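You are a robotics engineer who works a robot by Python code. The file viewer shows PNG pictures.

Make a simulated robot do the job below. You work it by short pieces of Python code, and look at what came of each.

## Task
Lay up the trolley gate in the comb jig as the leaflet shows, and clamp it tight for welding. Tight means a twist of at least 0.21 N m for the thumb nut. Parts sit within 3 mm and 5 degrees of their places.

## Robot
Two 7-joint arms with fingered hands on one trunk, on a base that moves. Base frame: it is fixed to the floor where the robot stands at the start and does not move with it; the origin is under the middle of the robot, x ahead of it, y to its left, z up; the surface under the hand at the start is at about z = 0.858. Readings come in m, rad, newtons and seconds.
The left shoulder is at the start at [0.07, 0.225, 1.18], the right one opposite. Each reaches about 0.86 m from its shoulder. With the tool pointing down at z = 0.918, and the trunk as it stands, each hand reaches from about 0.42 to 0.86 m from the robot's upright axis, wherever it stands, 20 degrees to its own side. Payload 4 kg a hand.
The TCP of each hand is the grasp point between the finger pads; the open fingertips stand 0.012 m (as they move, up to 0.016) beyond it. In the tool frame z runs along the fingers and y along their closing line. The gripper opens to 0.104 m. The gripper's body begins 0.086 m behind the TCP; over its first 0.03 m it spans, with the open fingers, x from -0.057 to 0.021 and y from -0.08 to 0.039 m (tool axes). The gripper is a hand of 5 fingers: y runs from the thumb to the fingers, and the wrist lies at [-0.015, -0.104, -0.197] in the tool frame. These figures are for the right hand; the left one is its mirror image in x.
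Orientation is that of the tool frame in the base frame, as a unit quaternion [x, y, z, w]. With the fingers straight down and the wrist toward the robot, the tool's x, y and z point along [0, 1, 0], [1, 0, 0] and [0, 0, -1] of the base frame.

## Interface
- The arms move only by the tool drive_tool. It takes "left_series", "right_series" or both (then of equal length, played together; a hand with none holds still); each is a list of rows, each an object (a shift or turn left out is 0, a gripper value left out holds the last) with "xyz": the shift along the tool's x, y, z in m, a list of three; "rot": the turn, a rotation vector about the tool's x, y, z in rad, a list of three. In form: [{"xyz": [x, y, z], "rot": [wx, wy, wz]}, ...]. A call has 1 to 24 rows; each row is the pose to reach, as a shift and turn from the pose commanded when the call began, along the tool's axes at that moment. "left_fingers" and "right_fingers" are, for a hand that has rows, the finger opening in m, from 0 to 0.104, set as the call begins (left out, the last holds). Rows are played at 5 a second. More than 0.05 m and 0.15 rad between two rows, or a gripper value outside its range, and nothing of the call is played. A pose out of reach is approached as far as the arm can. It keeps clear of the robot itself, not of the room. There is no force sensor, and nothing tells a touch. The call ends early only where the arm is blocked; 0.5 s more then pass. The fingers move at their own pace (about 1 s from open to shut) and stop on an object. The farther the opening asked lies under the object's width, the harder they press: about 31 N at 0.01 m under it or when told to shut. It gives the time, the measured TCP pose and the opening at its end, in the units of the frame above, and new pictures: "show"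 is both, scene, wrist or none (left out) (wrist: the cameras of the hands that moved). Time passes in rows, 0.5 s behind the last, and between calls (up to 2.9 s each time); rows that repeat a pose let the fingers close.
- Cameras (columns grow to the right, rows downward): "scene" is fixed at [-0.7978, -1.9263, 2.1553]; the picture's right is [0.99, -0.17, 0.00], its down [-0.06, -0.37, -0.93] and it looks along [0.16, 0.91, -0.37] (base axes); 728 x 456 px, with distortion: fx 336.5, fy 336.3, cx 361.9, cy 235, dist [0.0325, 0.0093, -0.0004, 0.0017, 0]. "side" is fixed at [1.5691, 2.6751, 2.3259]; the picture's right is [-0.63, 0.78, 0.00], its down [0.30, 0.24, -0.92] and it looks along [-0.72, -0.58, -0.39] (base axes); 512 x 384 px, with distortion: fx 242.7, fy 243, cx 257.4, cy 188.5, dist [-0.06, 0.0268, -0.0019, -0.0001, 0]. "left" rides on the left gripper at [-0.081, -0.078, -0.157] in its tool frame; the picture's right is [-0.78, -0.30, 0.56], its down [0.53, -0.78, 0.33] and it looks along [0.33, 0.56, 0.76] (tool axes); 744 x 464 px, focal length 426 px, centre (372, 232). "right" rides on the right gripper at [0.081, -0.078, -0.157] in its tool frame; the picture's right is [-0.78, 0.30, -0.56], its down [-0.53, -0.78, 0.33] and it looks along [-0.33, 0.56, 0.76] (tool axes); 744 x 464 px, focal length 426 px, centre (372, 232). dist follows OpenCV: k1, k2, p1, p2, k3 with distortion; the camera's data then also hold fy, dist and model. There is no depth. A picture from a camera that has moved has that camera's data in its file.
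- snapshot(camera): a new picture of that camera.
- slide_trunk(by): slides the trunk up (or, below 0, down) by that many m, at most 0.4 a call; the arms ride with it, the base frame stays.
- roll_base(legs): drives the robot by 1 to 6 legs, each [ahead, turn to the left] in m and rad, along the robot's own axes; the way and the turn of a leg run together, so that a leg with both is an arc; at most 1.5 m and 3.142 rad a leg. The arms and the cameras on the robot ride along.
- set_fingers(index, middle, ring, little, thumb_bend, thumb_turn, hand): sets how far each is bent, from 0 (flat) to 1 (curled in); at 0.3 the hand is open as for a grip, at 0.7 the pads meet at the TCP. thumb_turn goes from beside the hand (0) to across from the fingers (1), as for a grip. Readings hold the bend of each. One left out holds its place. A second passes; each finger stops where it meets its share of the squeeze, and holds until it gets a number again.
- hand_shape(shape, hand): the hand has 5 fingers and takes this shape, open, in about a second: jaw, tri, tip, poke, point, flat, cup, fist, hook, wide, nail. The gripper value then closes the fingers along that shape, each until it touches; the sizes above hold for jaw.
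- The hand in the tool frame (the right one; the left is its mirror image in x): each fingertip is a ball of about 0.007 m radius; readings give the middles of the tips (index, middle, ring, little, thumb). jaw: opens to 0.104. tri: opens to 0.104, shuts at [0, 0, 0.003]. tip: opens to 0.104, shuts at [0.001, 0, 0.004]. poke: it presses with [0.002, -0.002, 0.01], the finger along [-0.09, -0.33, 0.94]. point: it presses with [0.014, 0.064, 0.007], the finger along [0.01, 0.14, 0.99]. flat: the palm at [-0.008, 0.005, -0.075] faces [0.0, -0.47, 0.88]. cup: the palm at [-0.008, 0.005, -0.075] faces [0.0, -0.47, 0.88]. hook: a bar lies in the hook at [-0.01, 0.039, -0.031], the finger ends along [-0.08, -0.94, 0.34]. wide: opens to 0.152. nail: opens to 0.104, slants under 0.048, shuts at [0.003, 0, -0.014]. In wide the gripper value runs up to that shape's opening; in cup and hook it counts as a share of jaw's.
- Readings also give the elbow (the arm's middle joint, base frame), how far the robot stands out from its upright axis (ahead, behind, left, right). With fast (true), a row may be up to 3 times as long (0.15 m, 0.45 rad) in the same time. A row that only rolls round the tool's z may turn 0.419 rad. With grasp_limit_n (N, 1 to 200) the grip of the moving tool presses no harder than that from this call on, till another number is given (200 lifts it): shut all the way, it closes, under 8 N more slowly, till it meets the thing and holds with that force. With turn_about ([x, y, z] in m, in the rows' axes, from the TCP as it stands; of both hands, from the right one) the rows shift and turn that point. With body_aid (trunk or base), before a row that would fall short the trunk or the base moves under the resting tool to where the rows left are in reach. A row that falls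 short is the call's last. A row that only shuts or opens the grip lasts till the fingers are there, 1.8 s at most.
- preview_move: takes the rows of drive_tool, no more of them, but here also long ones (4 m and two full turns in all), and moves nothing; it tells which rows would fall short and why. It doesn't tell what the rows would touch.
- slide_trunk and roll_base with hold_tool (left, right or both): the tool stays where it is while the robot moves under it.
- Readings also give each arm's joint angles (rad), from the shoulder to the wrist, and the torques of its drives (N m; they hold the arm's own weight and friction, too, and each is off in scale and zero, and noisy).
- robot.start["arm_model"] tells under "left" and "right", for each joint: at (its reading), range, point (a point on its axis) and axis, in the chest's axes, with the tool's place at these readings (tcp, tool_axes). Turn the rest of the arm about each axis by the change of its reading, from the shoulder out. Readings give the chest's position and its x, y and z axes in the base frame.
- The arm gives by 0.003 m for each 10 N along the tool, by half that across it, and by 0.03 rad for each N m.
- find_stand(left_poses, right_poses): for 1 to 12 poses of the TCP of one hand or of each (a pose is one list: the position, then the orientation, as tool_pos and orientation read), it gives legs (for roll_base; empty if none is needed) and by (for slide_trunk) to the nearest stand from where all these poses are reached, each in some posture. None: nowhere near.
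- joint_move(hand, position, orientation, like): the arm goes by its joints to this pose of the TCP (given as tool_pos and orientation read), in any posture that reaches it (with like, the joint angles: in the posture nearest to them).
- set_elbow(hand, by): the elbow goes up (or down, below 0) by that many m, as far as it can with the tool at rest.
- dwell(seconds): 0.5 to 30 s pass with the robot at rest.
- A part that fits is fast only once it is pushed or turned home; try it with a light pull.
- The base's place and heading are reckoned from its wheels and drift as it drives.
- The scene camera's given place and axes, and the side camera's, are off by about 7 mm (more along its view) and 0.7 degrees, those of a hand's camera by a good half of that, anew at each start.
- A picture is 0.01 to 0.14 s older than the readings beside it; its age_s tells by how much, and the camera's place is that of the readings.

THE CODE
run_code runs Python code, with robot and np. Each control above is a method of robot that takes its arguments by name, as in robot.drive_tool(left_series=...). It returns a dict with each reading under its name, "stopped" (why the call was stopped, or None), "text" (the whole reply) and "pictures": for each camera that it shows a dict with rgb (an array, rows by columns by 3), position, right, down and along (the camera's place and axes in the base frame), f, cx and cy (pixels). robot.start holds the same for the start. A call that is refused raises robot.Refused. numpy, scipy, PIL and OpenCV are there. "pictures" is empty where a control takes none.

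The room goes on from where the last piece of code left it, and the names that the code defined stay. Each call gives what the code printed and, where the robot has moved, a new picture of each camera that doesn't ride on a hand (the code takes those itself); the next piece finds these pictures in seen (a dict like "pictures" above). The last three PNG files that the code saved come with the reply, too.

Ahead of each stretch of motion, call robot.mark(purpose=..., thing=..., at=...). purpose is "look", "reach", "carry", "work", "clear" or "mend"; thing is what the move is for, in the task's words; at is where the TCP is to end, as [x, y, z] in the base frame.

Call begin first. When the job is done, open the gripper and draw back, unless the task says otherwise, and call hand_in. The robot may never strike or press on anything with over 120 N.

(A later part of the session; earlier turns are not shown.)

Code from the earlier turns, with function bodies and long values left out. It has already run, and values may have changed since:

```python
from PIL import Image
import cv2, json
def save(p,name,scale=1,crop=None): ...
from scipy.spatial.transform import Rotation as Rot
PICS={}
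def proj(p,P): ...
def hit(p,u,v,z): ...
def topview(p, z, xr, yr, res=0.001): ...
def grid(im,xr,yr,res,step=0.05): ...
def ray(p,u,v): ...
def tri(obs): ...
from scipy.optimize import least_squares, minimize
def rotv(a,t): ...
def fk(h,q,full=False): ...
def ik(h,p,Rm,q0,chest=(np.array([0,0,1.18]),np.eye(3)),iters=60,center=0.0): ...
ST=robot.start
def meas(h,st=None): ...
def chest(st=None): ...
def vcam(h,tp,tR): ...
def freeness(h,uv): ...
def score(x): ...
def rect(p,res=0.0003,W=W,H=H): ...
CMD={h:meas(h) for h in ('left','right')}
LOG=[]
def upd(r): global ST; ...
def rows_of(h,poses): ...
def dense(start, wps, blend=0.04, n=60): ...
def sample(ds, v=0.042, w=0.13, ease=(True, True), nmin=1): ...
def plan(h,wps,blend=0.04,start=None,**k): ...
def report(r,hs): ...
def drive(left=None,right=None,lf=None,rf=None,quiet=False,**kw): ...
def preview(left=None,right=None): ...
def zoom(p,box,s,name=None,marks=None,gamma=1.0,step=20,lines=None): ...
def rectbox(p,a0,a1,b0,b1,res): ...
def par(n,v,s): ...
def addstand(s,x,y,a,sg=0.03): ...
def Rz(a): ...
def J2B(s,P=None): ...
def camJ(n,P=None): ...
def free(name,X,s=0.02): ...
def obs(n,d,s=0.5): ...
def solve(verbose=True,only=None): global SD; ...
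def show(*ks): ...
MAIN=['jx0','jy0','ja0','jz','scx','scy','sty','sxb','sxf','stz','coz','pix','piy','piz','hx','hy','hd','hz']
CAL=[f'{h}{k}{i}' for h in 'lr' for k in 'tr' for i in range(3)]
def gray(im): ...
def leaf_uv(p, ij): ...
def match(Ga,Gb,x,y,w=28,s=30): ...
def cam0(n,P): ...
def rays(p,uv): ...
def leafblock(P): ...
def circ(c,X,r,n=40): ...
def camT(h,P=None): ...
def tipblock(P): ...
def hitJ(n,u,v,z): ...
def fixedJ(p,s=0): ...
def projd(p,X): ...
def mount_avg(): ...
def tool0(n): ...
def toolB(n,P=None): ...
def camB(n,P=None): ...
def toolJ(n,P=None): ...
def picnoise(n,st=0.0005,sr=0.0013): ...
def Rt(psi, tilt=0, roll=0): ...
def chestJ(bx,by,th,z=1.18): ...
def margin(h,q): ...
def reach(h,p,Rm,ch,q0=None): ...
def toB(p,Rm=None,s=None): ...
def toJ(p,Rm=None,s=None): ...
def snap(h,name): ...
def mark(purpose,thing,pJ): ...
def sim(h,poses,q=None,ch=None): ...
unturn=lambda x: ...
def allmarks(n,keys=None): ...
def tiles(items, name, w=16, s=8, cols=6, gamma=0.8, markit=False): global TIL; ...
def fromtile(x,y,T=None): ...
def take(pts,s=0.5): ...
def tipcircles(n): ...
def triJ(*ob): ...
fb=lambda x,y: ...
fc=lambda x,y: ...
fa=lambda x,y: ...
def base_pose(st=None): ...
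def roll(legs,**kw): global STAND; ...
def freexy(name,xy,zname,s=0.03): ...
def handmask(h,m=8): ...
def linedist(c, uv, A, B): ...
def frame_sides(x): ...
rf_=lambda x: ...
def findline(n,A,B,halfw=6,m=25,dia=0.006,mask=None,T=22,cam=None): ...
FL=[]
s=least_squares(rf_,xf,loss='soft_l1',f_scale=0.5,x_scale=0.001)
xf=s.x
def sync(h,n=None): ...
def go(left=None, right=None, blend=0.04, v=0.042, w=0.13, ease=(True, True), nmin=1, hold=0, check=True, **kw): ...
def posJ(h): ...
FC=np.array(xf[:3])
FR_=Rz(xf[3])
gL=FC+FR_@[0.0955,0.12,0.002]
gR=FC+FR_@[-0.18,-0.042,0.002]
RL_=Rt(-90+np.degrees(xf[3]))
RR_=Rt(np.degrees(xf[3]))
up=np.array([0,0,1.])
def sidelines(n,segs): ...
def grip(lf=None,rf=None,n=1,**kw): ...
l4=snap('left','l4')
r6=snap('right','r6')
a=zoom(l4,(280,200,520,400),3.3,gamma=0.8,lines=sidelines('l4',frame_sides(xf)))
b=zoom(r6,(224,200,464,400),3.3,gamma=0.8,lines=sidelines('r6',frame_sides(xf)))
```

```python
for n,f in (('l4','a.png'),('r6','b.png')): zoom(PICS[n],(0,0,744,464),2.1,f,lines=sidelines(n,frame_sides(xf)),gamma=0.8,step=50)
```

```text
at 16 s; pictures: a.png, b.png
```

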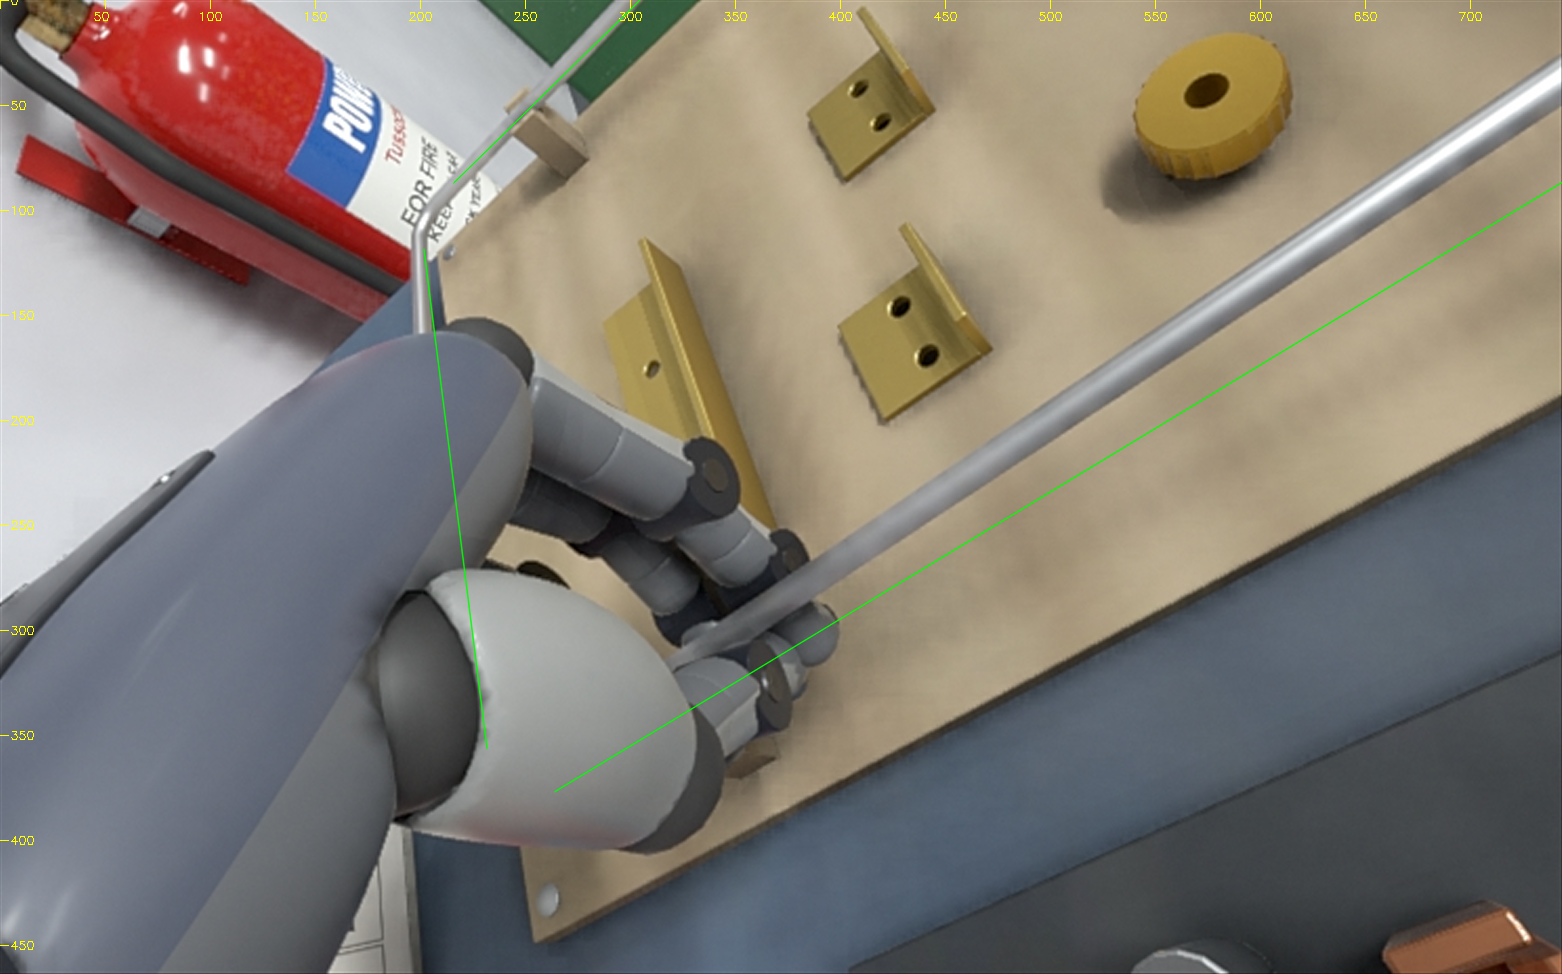

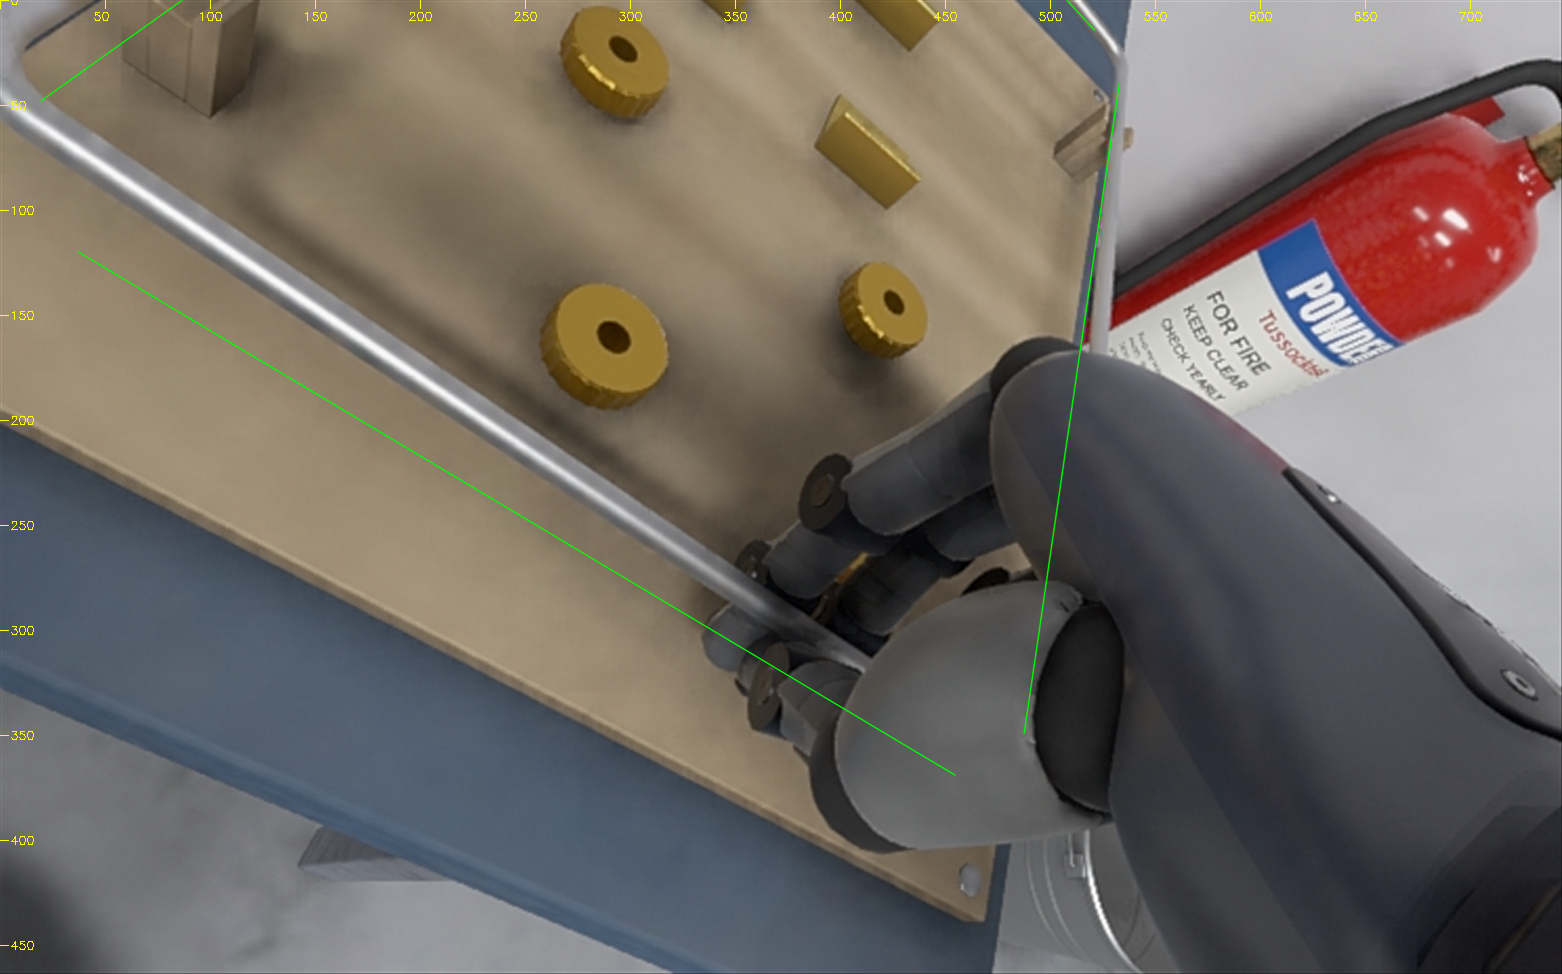

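```python
for r in LOG[-4:]: print(r['left_finger_gap'],r['left_fingertips'][:2],r['left_fingertips'][4],r['right_fingertips'][:2],r['right_fingertips'][4],r['left_bend'])
def tips(*hs):
    for h in hs: print(h,ST[h+'_finger_gap'],(np.array(ST[h+'_fingertips'])[[0,1,4]]*1000).round(1).tolist(),ST[h+'_bend'])
mark('mend','frame',gL+0.003*up)
go(left=[(gL-0.006*up,RL_)],right=[(gR-0.005*up,RR_)],v=0.004,check=False)
go(left=[(gL+0.0035*up,RL_)],right=[(gR+0.0035*up,RR_)],v=0.003,lf=0.011,rf=0.011,check=False)
tips('left','right')
l5=snap('left','l5'); r7=snap('right','r7')
for n,f in (('l5','a.png'),('r7','b.png')): zoom(PICS[n],(0,0,744,464),2.1,f,lines=sidelines(n,frame_sides(xf)),gamma=0.8,step=50)
for n in ('l5','r7'): print(n,toolJ(n)[0]*1000)
```

```text
0.0362 [[-0.0087, 0.0246, 0.0045], [0.0095, 0.0248, 0.0031]] [0.0006, -0.0242, 0.0024] [[0.0093, 0.0247, 0.0045], [-0.009, 0.0235, 0.0021]] [0.0003, -0.0249, 0.0033] [0.56, 0.57, 0.95, 0.96, 0.55, 1.0]
0.0192 [[-0.0093, 0.0153, 0.0037], [0.0081, 0.0157, 0.0028]] [0.0008, -0.0161, 0.002] [[0.0078, 0.0167, 0.0031], [-0.009, 0.0172, 0.0042]] [-0.0007, -0.0179, 0.0027] [0.64, 0.64, 0.95, 0.96, 0.63, 1.0]
0.0198 [[-0.0084, 0.0163, 0.0037], [0.009, 0.0175, 0.0039]] [0.0006, -0.018, 0.003] [[0.0078, 0.0167, 0.0031], [-0.009, 0.0172, 0.0042]] [-0.0007, -0.0179, 0.0027] [0.63, 0.62, 0.95, 0.96, 0.62, 1.0]
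0.0014 [[-0.0106, 0.0028, 0.0014], [0.0085, 0.0024, 0.0005]] [-0.0017, 0.001, -0.0007] [[0.0091, 0.0037, 0.0035], [-0.0097, -0.0004, -0.0008]] [0.0006, 0.0026, -0.0016] [0.71, 0.72, 0.98, 0.99, 0.71, 1.0]
left t 16.5 pos [ 0.7033 -0.2483  0.8797] err mm [0.3 0.5 0.3] rot err [-0.001 -0.004  0.006] gap 0.0 q [1.066, 0.593, -0.658, 0.815, 1.417, -1.363, -1.091] stopped None
right t 16.5 pos [ 0.3935 -0.3309  0.8799] err mm [-0.8  0.9 -0.5] rot err [-0.002  0.003 -0.002] gap 0.0002 q [0.901, 0.283, -1.114, 1.817, 0.538, -1.428, 0.721] stopped None
left t 18.6 pos [ 0.7023 -0.2488  0.8891] err mm [-0.7 -0.   0.2] rot err [ 0.001 -0.006  0.006] gap 0.0068 q [1.077, 0.6, -0.656, 0.836, 1.415, -1.379, -1.07] stopped None
right t 18.6 pos [ 0.3931 -0.3331  0.8888] err mm [-1.2 -1.3 -0.1] rot err [-0.001  0.002 -0.002] gap 0.0108 q [0.915, 0.281, -1.105, 1.826, 0.552, -1.445, 0.719] stopped None
left 0.0068 [[-9.2, 5.6, 3.2], [9.8, -4.7, -5.6], [-0.9, 7.3, -3.7]] [0.71, 0.75, 0.95, 0.96, 0.77, 1.0]
right 0.0108 [[10.1, 11.3, 4.5], [-8.7, 11.7, 3.4], [-0.3, -12.8, 2.4]] [0.66, 0.66, 0.95, 0.97, 0.66, 1.0]
l5 [ 147.4906 -295.2437   22.2375]
r7 [-127.0842 -457.9842   21.8031]
at 19 s; pictures: scene, side, a.png, b.png
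```

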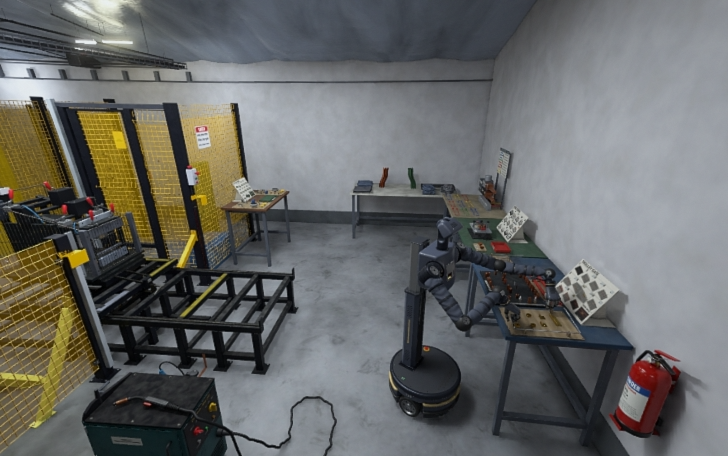

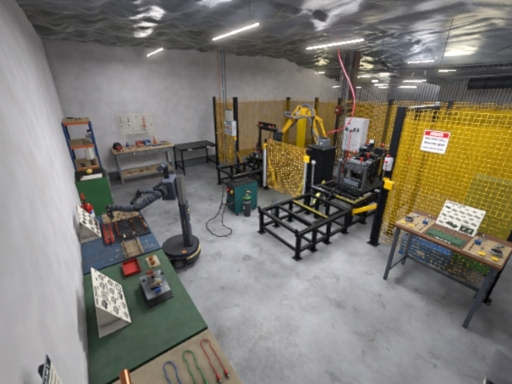

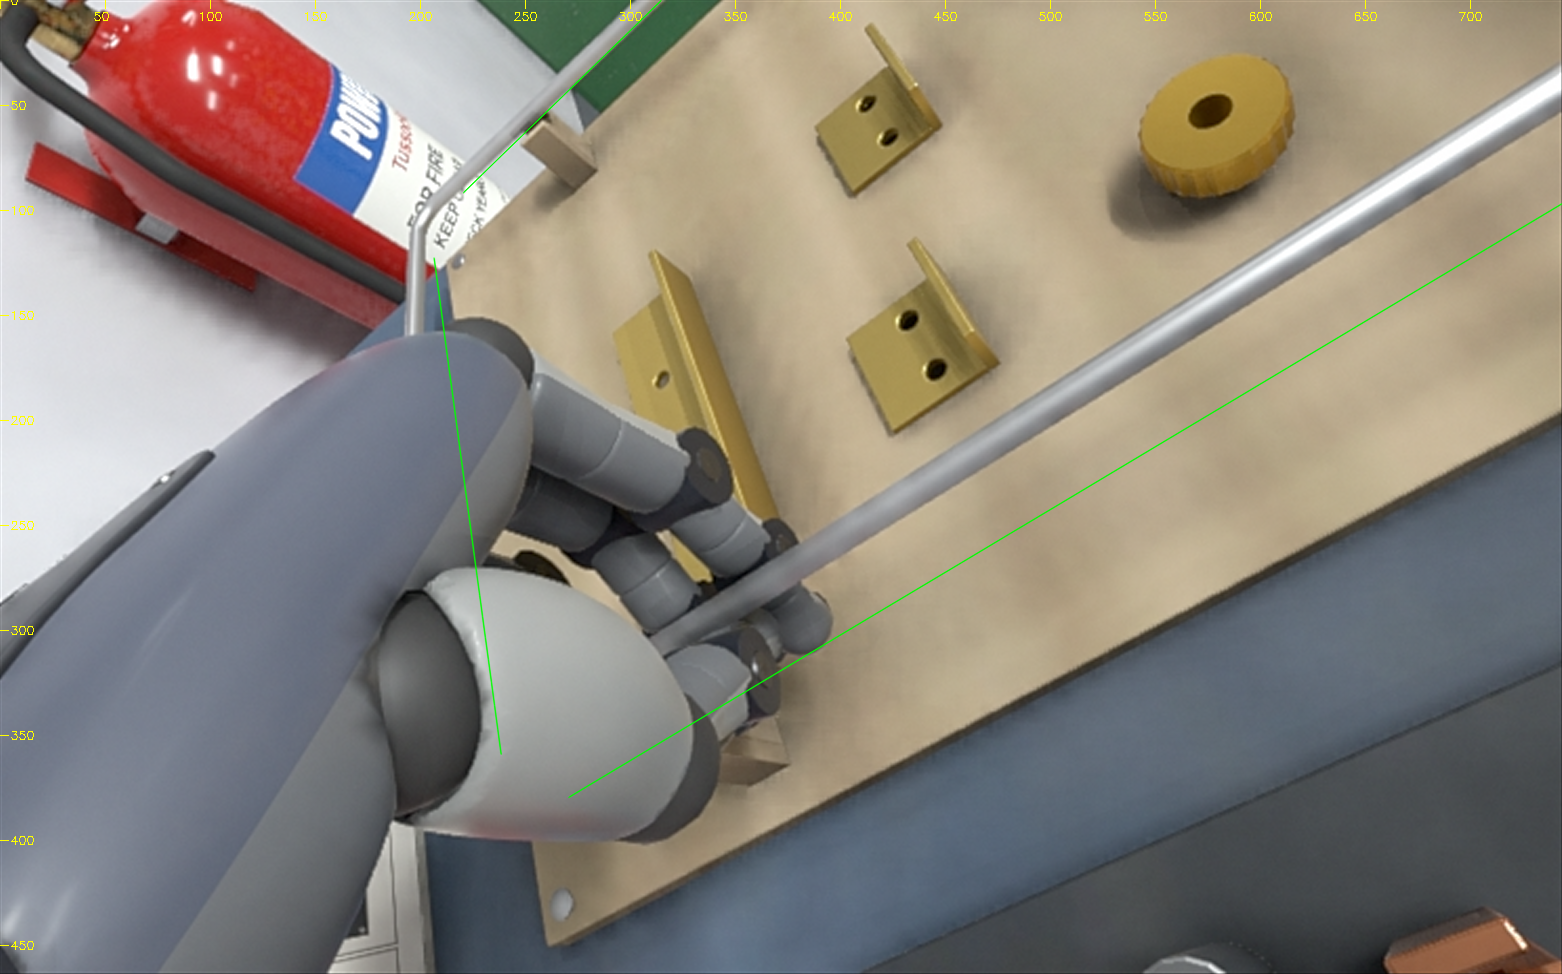

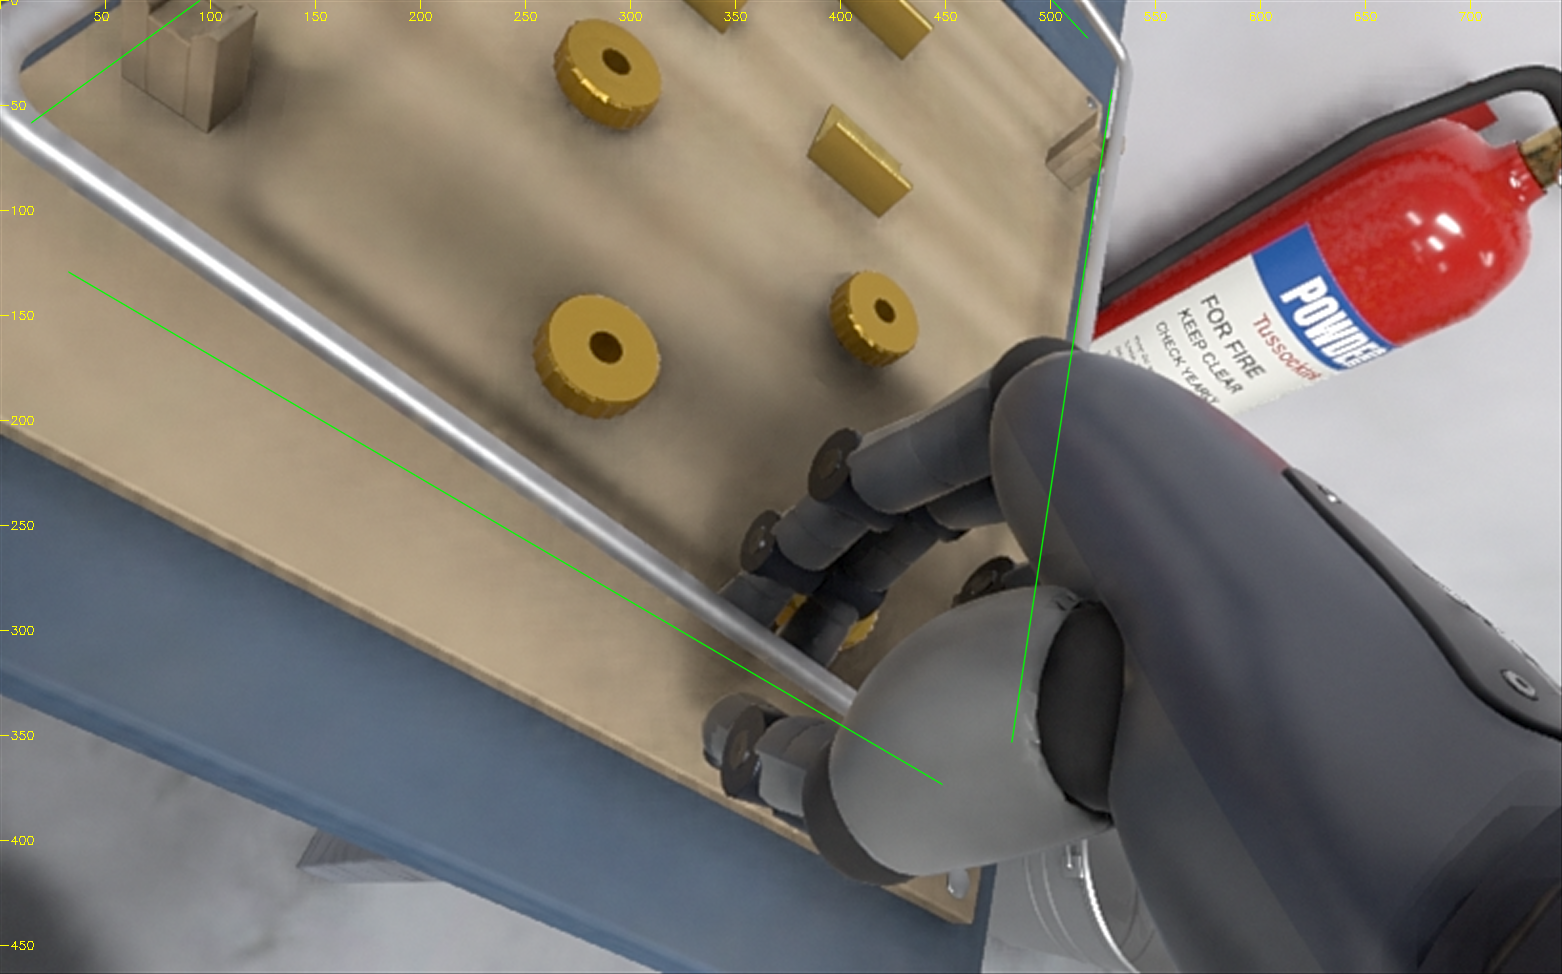

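```python
def frame6(x):
    C=np.array(x[:3]); Rm=Rot.from_rotvec(x[3:6]).as_matrix(); f=lambda a,b:C+Rm@[a,b,0]
    return [(f(-.165,.12),f(.165,.12)),(f(-.165,-.12),f(.165,-.12)),(f(-.18,-.105),f(-.18,.105)),(f(.18,-.105),f(.18,.105))]
def fitframe(x0,names,man=None,halfw=4,prior=None,use=None):
    x=np.array(x0,float)
    cams={n:camJ(n) for n in names}
    def rr(x,FL): return np.concatenate([linedist(cams[n],uv,*frame6(x)[i]) for n,i,uv in FL]+[(x-x0)/np.array([.02]*3+[.1]*3)])
    if man: x=least_squares(rr,x,args=([(n,i,np.array(uv,float)) for n,i,uv in man],),x_scale=0.001).x
    FL=[]
    for n in names:
        for i,(A,B) in enumerate(frame6(x)):
            if use and (n,i) not in use: continue
            uv=findline(n,A,B,halfw=halfw,mask=handmask(PICS[n]['hand']))
            if len(uv): FL.append((n,i,uv))
    s=least_squares(rr,x,args=(FL+[(n,i,np.array(uv,float)) for n,i,uv in (man or [])],),loss='soft_l1',f_scale=0.5,x_scale=0.001)
    print([(n,i,len(uv),float(np.median(linedist(cams[n],uv,*frame6(s.x)[i])).round(1))) for n,i,uv in FL])
    return s.x
k=1/2.1
man=[('l5',0,np.array([(1540,98),(1100,375),(760,590)])*k),('l5',1,np.array([(635,10),(460,178)])*k),('l5',3,np.array([(417,250),(415,320)])*k),
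     ('r7',2,np.array([(30,142),(400,395),(720,612)])*k),('r7',1,np.array([(1123,100),(1092,290)])*k),('r7',3,np.array([(1085,5),(1112,42)])*k)]
x6=fitframe(np.r_[xf[:3],0,0,xf[3]],['l5','r7'],man); print(x6)
Rm=Rot.from_rotvec(x6[3:]).as_matrix()
for a,b in ((.12,.12),(-.12,.12),(.12,-.12),(-.12,-.12),(0.0955,.12),(-.18,-.042)): print((a,b),((x6[:3]+Rm@[a,b,0]-FC-FR_@[a,b,0])*1000).round(1))
```

```text
[('l5', 0, 9, 0.0), ('l5', 1, 8, -0.0), ('l5', 3, 6, -0.1), ('r7', 0, 1, 0.2), ('r7', 1, 13, -0.1), ('r7', 2, 18, 0.1), ('r7', 3, 2, 1.0)]
[ 0.0566 -0.4181  0.0298  0.1047 -0.0114 -0.0095]
(0.12, 0.12) [ 4.7 -4.5 27.3]
(-0.12, 0.12) [ 4.7 -2.7 24.7]
(0.12, -0.12) [ 3.2 -3.2  2.2]
(-0.12, -0.12) [ 3.2 -1.4 -0.4]
(0.0955, 0.12) [ 4.7 -4.4 27. ]
(-0.18, -0.042) [ 3.7 -1.4  7.1]
at 19 s; pictures: none, as the robot has not moved
```

```python
def hitT(h,uv,axis,val):
    c=camT(h); d=rays(c,np.array(uv,float)); return ((c['position']+d*(val-c['position'][axis])/d[axis])*1000).round(1)
print('PIP',hitT('right',(395,222),0,0.018),'DIP',hitT('right',(362,257),0,0.017),'thumb IP',hitT('right',(352,357),0,0.009))
go(left=[(gL+np.array([-0.0035,0.004,-0.0125]),RL_)],v=0.007,check=False)
upd(robot.set_fingers(index=0.63,middle=0.63,thumb_bend=0.63,hand='left')); tips('left')
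l6=snap('left','l6'); r8=snap('right','r8')
for n,f in (('l6','a.png'),('r8','b.png')): zoom(PICS[n],(0,0,744,464),2.1,f,lines=sidelines(n,frame_sides(xf)),gamma=0.8,step=50)
```

```text
PIP [ 18.   29.5 -31. ] DIP [17.  19.8 -9.5] thumb IP [  9.  -24.5 -15.6]
left t 19.8 pos [ 0.6987 -0.2442  0.8741] err mm [-1.9 -0.2  1.2] rot err [ 0.001 -0.006  0.006] gap 0.0068 q [1.035, 0.611, -0.648, 0.855, 1.419, -1.356, -1.082] stopped None
left 0.0181 [[-5.6, 15.4, 4.1], [11.1, 16.9, 3.4], [-0.5, -16.8, 2.3]] [0.63, 0.63, 0.95, 0.96, 0.63, 1.0]
at 21 s; pictures: scene, side, a.png, b.png
```

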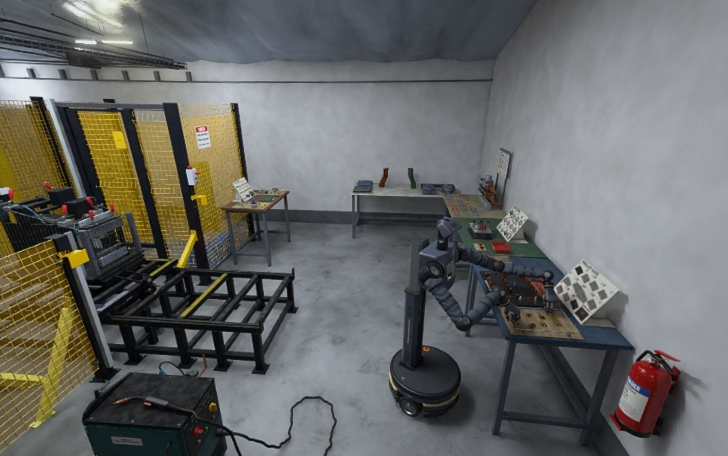

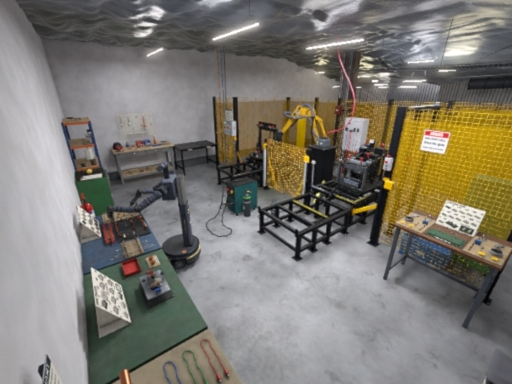

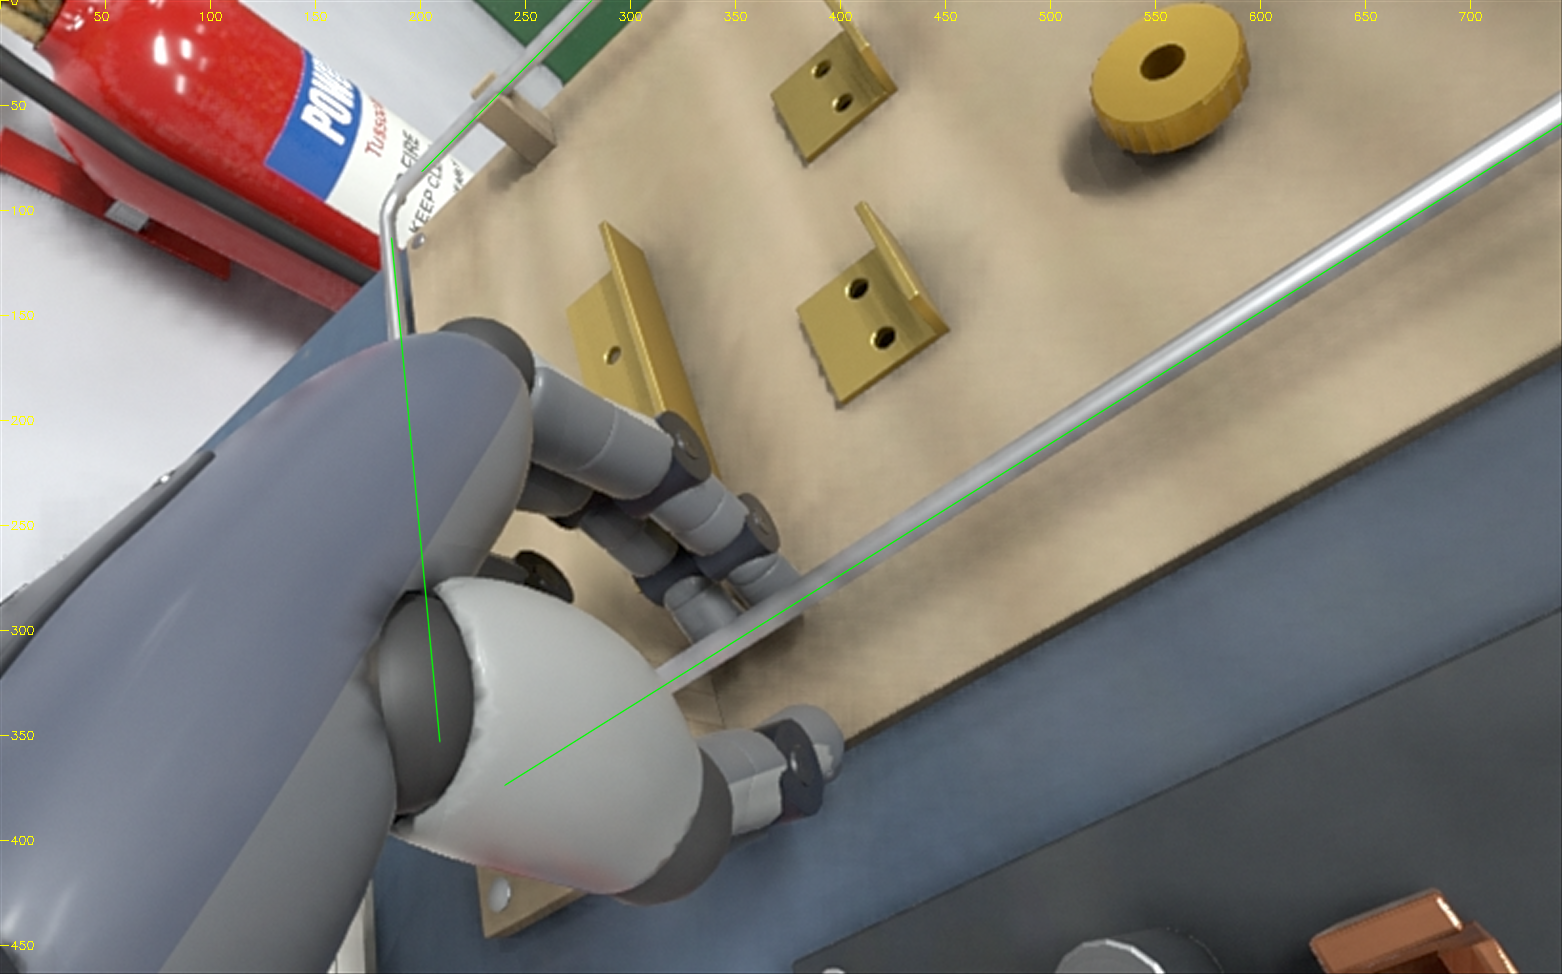

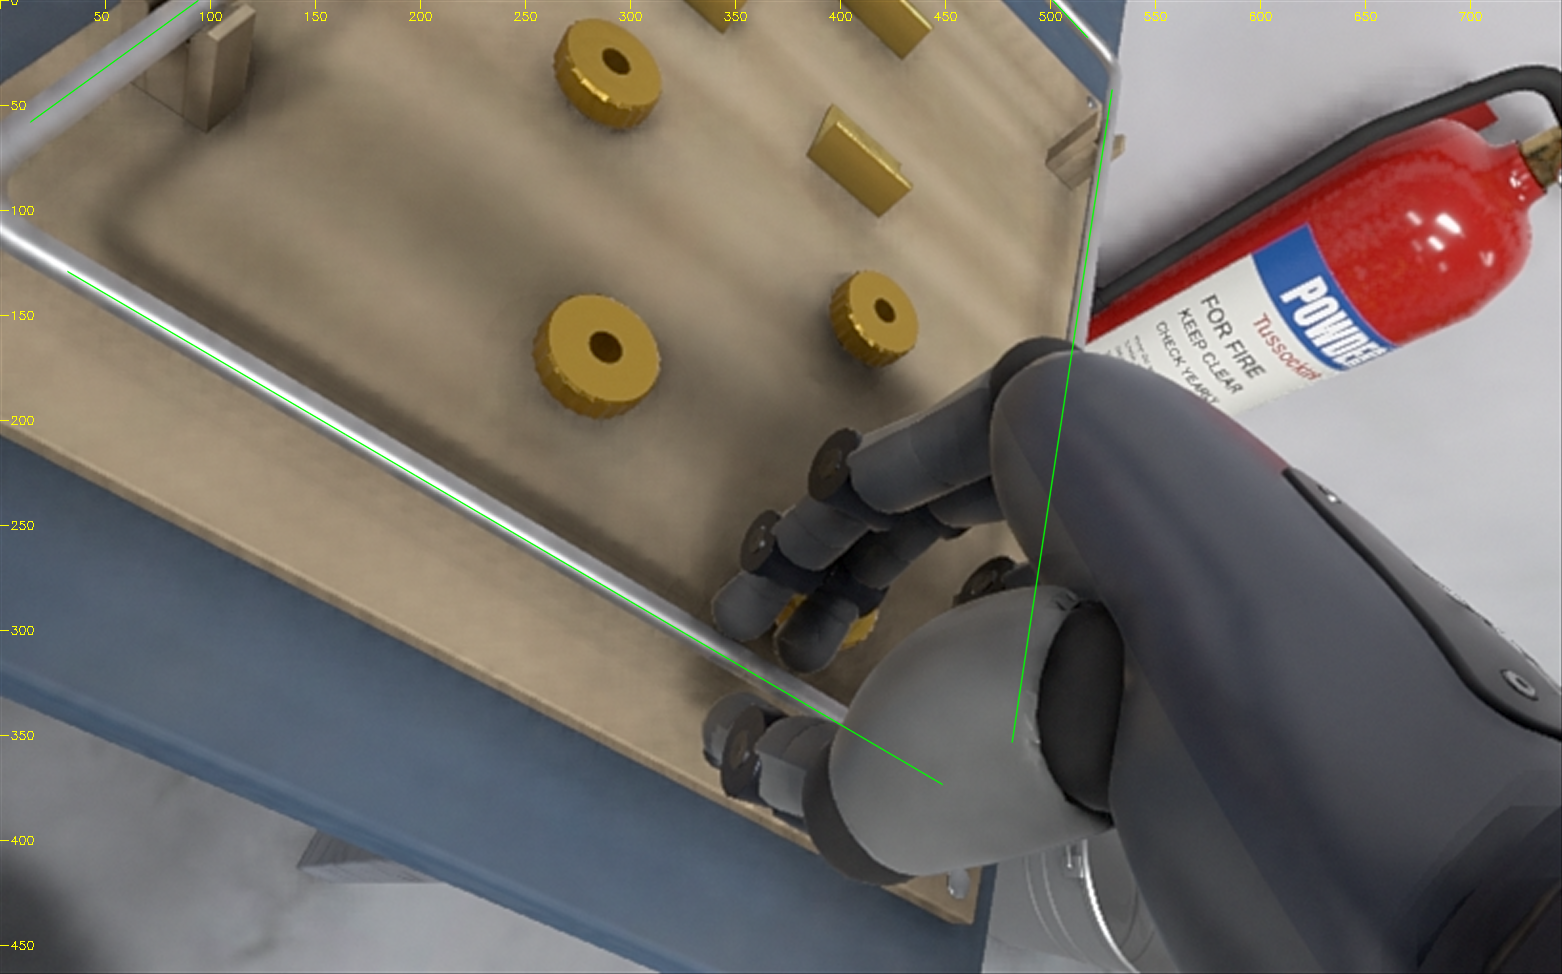

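```python
def darkblob(n,uv,r=11,ring=None):
    im=np.asarray(PICS[n]['rgb']).astype(np.float32); u,v=int(round(uv[0])),int(round(uv[1]))
    if not(r<u<743-r and r<v<463-r): return None
    g=im[v-r:v+r+1,u-r:u+r+1,:2].mean(2); big=cv2.resize(g,None,fx=4,fy=4,interpolation=cv2.INTER_CUBIC)
    bg=np.percentile(big,70); lo=np.percentile(big[big.shape[0]//2-10:big.shape[0]//2+10,big.shape[1]//2-10:big.shape[1]//2+10],20)
    m=(big<(bg+lo)/2).astype(np.uint8); k,lab,stt,cen=cv2.connectedComponentsWithStats(m)
    if k<2: return None
    c0=(big.shape[0]-1)/2; i=1+np.argmin(np.linalg.norm(cen[1:]-c0,axis=1)-0.01*stt[1:,4])
    cnt=max(cv2.findContours((lab==i).astype(np.uint8),cv2.RETR_EXTERNAL,cv2.CHAIN_APPROX_NONE)[0],key=len)
    M=cv2.moments(cv2.convexHull(cnt))
    if M['m00']<20: return None
    return (u+(M['m10']/M['m00']-c0)/4, v+(M['m01']/M['m00']-c0)/4)
it=[]
for n in ('l3','r5','l6','r8','l4','r6'):
    for k_,uv in allmarks(n,['n1','n2','n3']+(['t1L','t1R','t2L','t2R'] if n[0]=='l' else [])).items():
        b=darkblob(n,uv,15 if k_[0]=='n' else 10)
        if b: obs(n,{k_:b+(0.4 if k_[0]=='n' else 0.8,)}); it.append((n,k_,b))
solve(); show(*MAIN); show(*CAL); show('jx1','jy1','ja1','bz','plz','nz')
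x6a=fitframe(np.r_[xf[:3],0,0,xf[3]],['l2','r4','l3','r5']); print('before',x6a)
x6=fitframe(x6a,['l6','r8']); print('now',x6)
for n in ('l4','r6','l6','r8'): print(n,toolJ(n)[0]*1000)
```

```text
l0 n 14 rms 0.55 []
r0 n 13 rms 0.47 []
l1 n 10 rms 0.43 []
r3 n 15 rms 0.52 []
l2 n 11 rms 0.19 []
r4 n 6 rms 0.16 []
l3 n 5 rms 0.18 []
r5 n 3 rms 0.23 []
l6 n 5 rms 0.11 []
r8 n 3 rms 0.28 []
l4 n 5 rms 0.17 []
r6 n 3 rms 0.38 []
jx0=638.0±0.7, jy0=73.2±0.4, ja0=-268.6±1.3, jz=867.2±1.1, scx=154.4±0.4, scy=232.0±0.4, sty=215.0±0.3, sxb=98.6±0.5, sxf=2.7±0.4, stz=58.2±0.8, coz=32.1±0.8, pix=39.9±0.4, piy=22.6±0.2, piz=40.6±0.6, hx=-130.4±0.4, hy=67.9±0.2, hd=9.0±0.1, hz=35.9±0.7
lt0=1.7±0.6, lt1=-1.7±0.5, lt2=4.6±0.9, lr0=2.7±1.8, lr1=11.4±1.8, lr2=0.8±1.5, rt0=-0.3±0.5, rt1=-2.9±0.5, rt2=-0.2±0.8, rr0=5.9±1.5, rr1=6.0±1.4, rr2=3.8±1.2
jx1=637.8±1.8, jy1=75.4±0.8, ja1=-266.7±4.6, bz=-4.4±7.6, plz=-6.3±1.3, nz=6.9±0.9
[('l2', 0, 16, 0.1), ('l2', 1, 19, -3.0), ('l2', 2, 3, -0.5), ('r4', 0, 23, 0.1), ('r4', 1, 10, 0.4), ('r4', 2, 23, -0.3), ('r4', 3, 23, -0.1), ('l3', 0, 13, -0.1), ('l3', 1, 10, 0.3), ('l3', 3, 2, 1.9), ('r5', 0, 7, 0.0), ('r5', 1, 10, 0.7), ('r5', 2, 20, 0.2), ('r5', 3, 7, 0.1)]
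before [ 0.0529 -0.415   0.0167  0.0013 -0.0001 -0.0009]
[('l6', 0, 10, -0.0), ('l6', 1, 7, 0.9), ('l6', 3, 6, -0.1), ('r8', 0, 2, 0.1), ('r8', 1, 13, -0.6), ('r8', 2, 19, 0.0), ('r8', 3, 3, -0.6)]
now [ 0.0529 -0.4157  0.0168  0.0053 -0.0036  0.0025]
l4 [ 148.0823 -294.9921   17.7879]
r6 [-128.7879 -458.2081   17.8923]
l6 [ 143.0525 -291.4663    6.9578]
r8 [-127.4444 -458.2786   21.3655]
at 21 s; pictures: none, as the robot has not moved
```

```python
sync('left','l6'); sync('right','r8')
FC=np.array([0.0529,-0.4153,0.0168]); FR_=np.eye(3)
gL=FC+[0.0955,0.12,0.0047]; gR=FC+[-0.18,-0.043,0.0046]; RL_=Rt(-90); RR_=Rt(0)
mark('mend','frame',gL)
go(left=[(gL,RL_)],v=0.008,lf=0.014,check=False); tips('left')
grip(lf=0,rf=0,grasp_limit_n=8); tips('left','right')
def both(nl,nr,segs=None,box=None):
    snap('left',nl); snap('right',nr)
    a=zoom(PICS[nl],(280,200,520,400),3.3,gamma=0.8,lines=sidelines(nl,segs) if segs else None); b=zoom(PICS[nr],(224,200,464,400),3.3,gamma=0.8,lines=sidelines(nr,segs) if segs else None)
    Image.fromarray(np.hstack([a,b])).save('a.png')
    for n in (nl,nr): print(n,toolJ(n)[0]*1000)
both('l7','r9',frame6(np.r_[FC,0,0,0]))
```

```text
left t 21.7 pos [ 0.7037 -0.2494  0.8897] err mm [ 0.6 -0.8  1. ] rot err [ 0.001  0.006 -0.004] gap 0.0131 q [1.086, 0.588, -0.651, 0.801, 1.415, -1.389, -1.094] stopped None
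left 0.0131 [[-8.7, 14.5, 4.0], [9.8, 13.4, 3.2], [-0.1, -15.1, 2.8]] [0.64, 0.66, 0.95, 0.96, 0.65, 1.0]
left t 23.8 pos [ 0.7036 -0.2496  0.8898] err mm [ 0.5 -1.   1.1] rot err [ 0.001  0.004 -0.004] gap 0.0 q [1.086, 0.588, -0.651, 0.801, 1.415, -1.388, -1.094] stopped None
right t 23.8 pos [ 0.3932 -0.3332  0.8891] err mm [-0.8 -0.1  0.6] rot err [-0.    -0.001  0.   ] gap 0.0037 q [0.915, 0.279, -1.103, 1.824, 0.552, -1.445, 0.719] stopped None
left 0.0 [[-9.3, 8.4, 3.7], [8.6, 7.3, 3.8], [-0.2, -8.1, 3.0]] [0.69, 0.7, 1.0, 1.0, 0.7, 1.0]
right 0.0037 [[8.8, 7.7, 3.2], [-8.9, 8.4, 4.4], [-0.4, -6.7, 2.5]] [0.69, 0.69, 1.0, 1.0, 0.69, 1.0]
l7 [ 148.9147 -296.1872   21.7309]
r9 [-126.9369 -458.2958   22.0055]
at 24 s; pictures: scene, side, a.png
```

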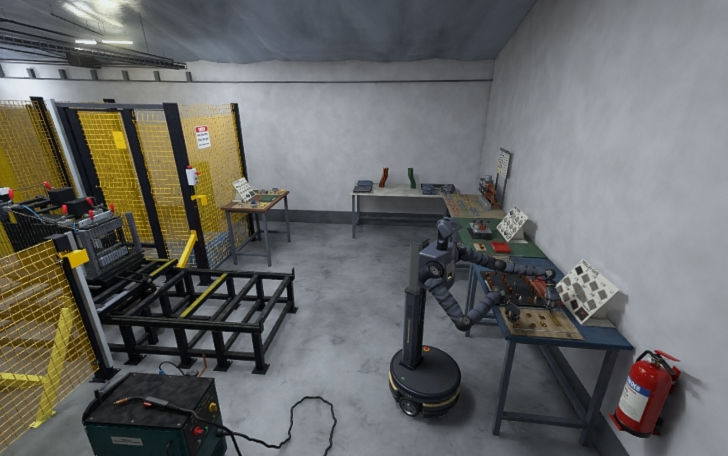

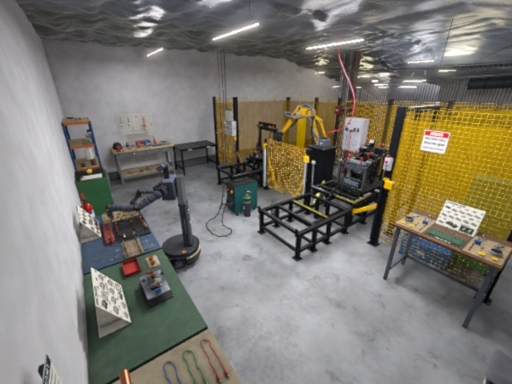

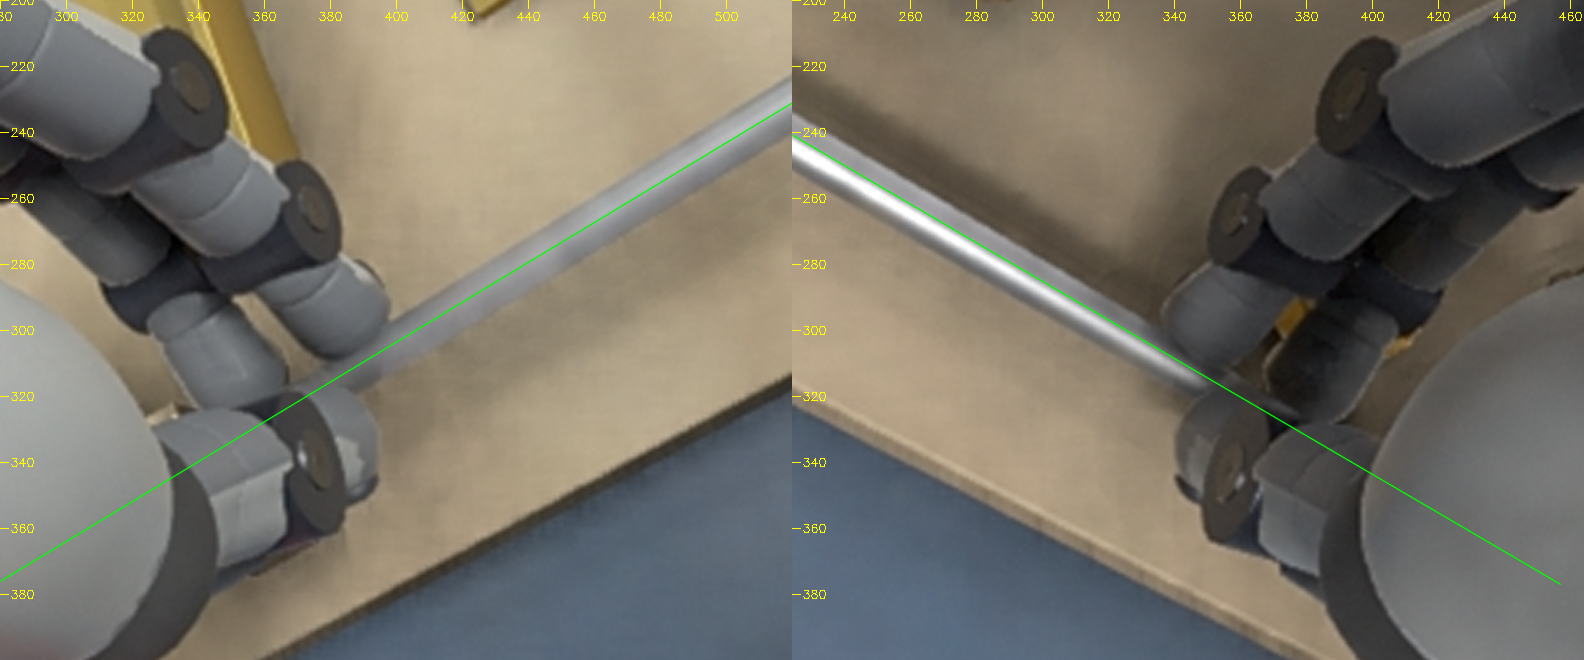

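```python
grip(lf=0,rf=0,grasp_limit_n=17); tips('left','right')
both('l8','r10',frame6(np.r_[FC,0,0,0]))
```

```text
left t 24.5 pos [ 0.703  -0.2495  0.8929] err mm [-0.1 -0.9  4.2] rot err [-0.006  0.001 -0.004] gap 0.0 q [1.089, 0.588, -0.649, 0.805, 1.417, -1.388, -1.094] stopped None
right t 24.5 pos [ 0.3936 -0.3327  0.8931] err mm [-0.4  0.4  4.6] rot err [-0.003 -0.007  0.   ] gap 0.0022 q [0.918, 0.278, -1.101, 1.826, 0.552, -1.445, 0.719] stopped None
left 0.0 [[-8.7, 4.7, 4.1], [7.4, 6.3, 3.1], [0.2, -2.6, 1.4]] [0.71, 0.7, 1.0, 1.0, 0.72, 1.0]
right 0.0022 [[9.1, 5.5, 3.3], [-9.2, 6.0, 3.6], [-0.8, -2.6, 1.3]] [0.71, 0.7, 1.0, 1.0, 0.72, 1.0]
l8 [ 148.1508 -296.4573   25.8864]
r10 [-127.9911 -457.9223   26.2734]
at 24 s; pictures: scene, side, a.png
```

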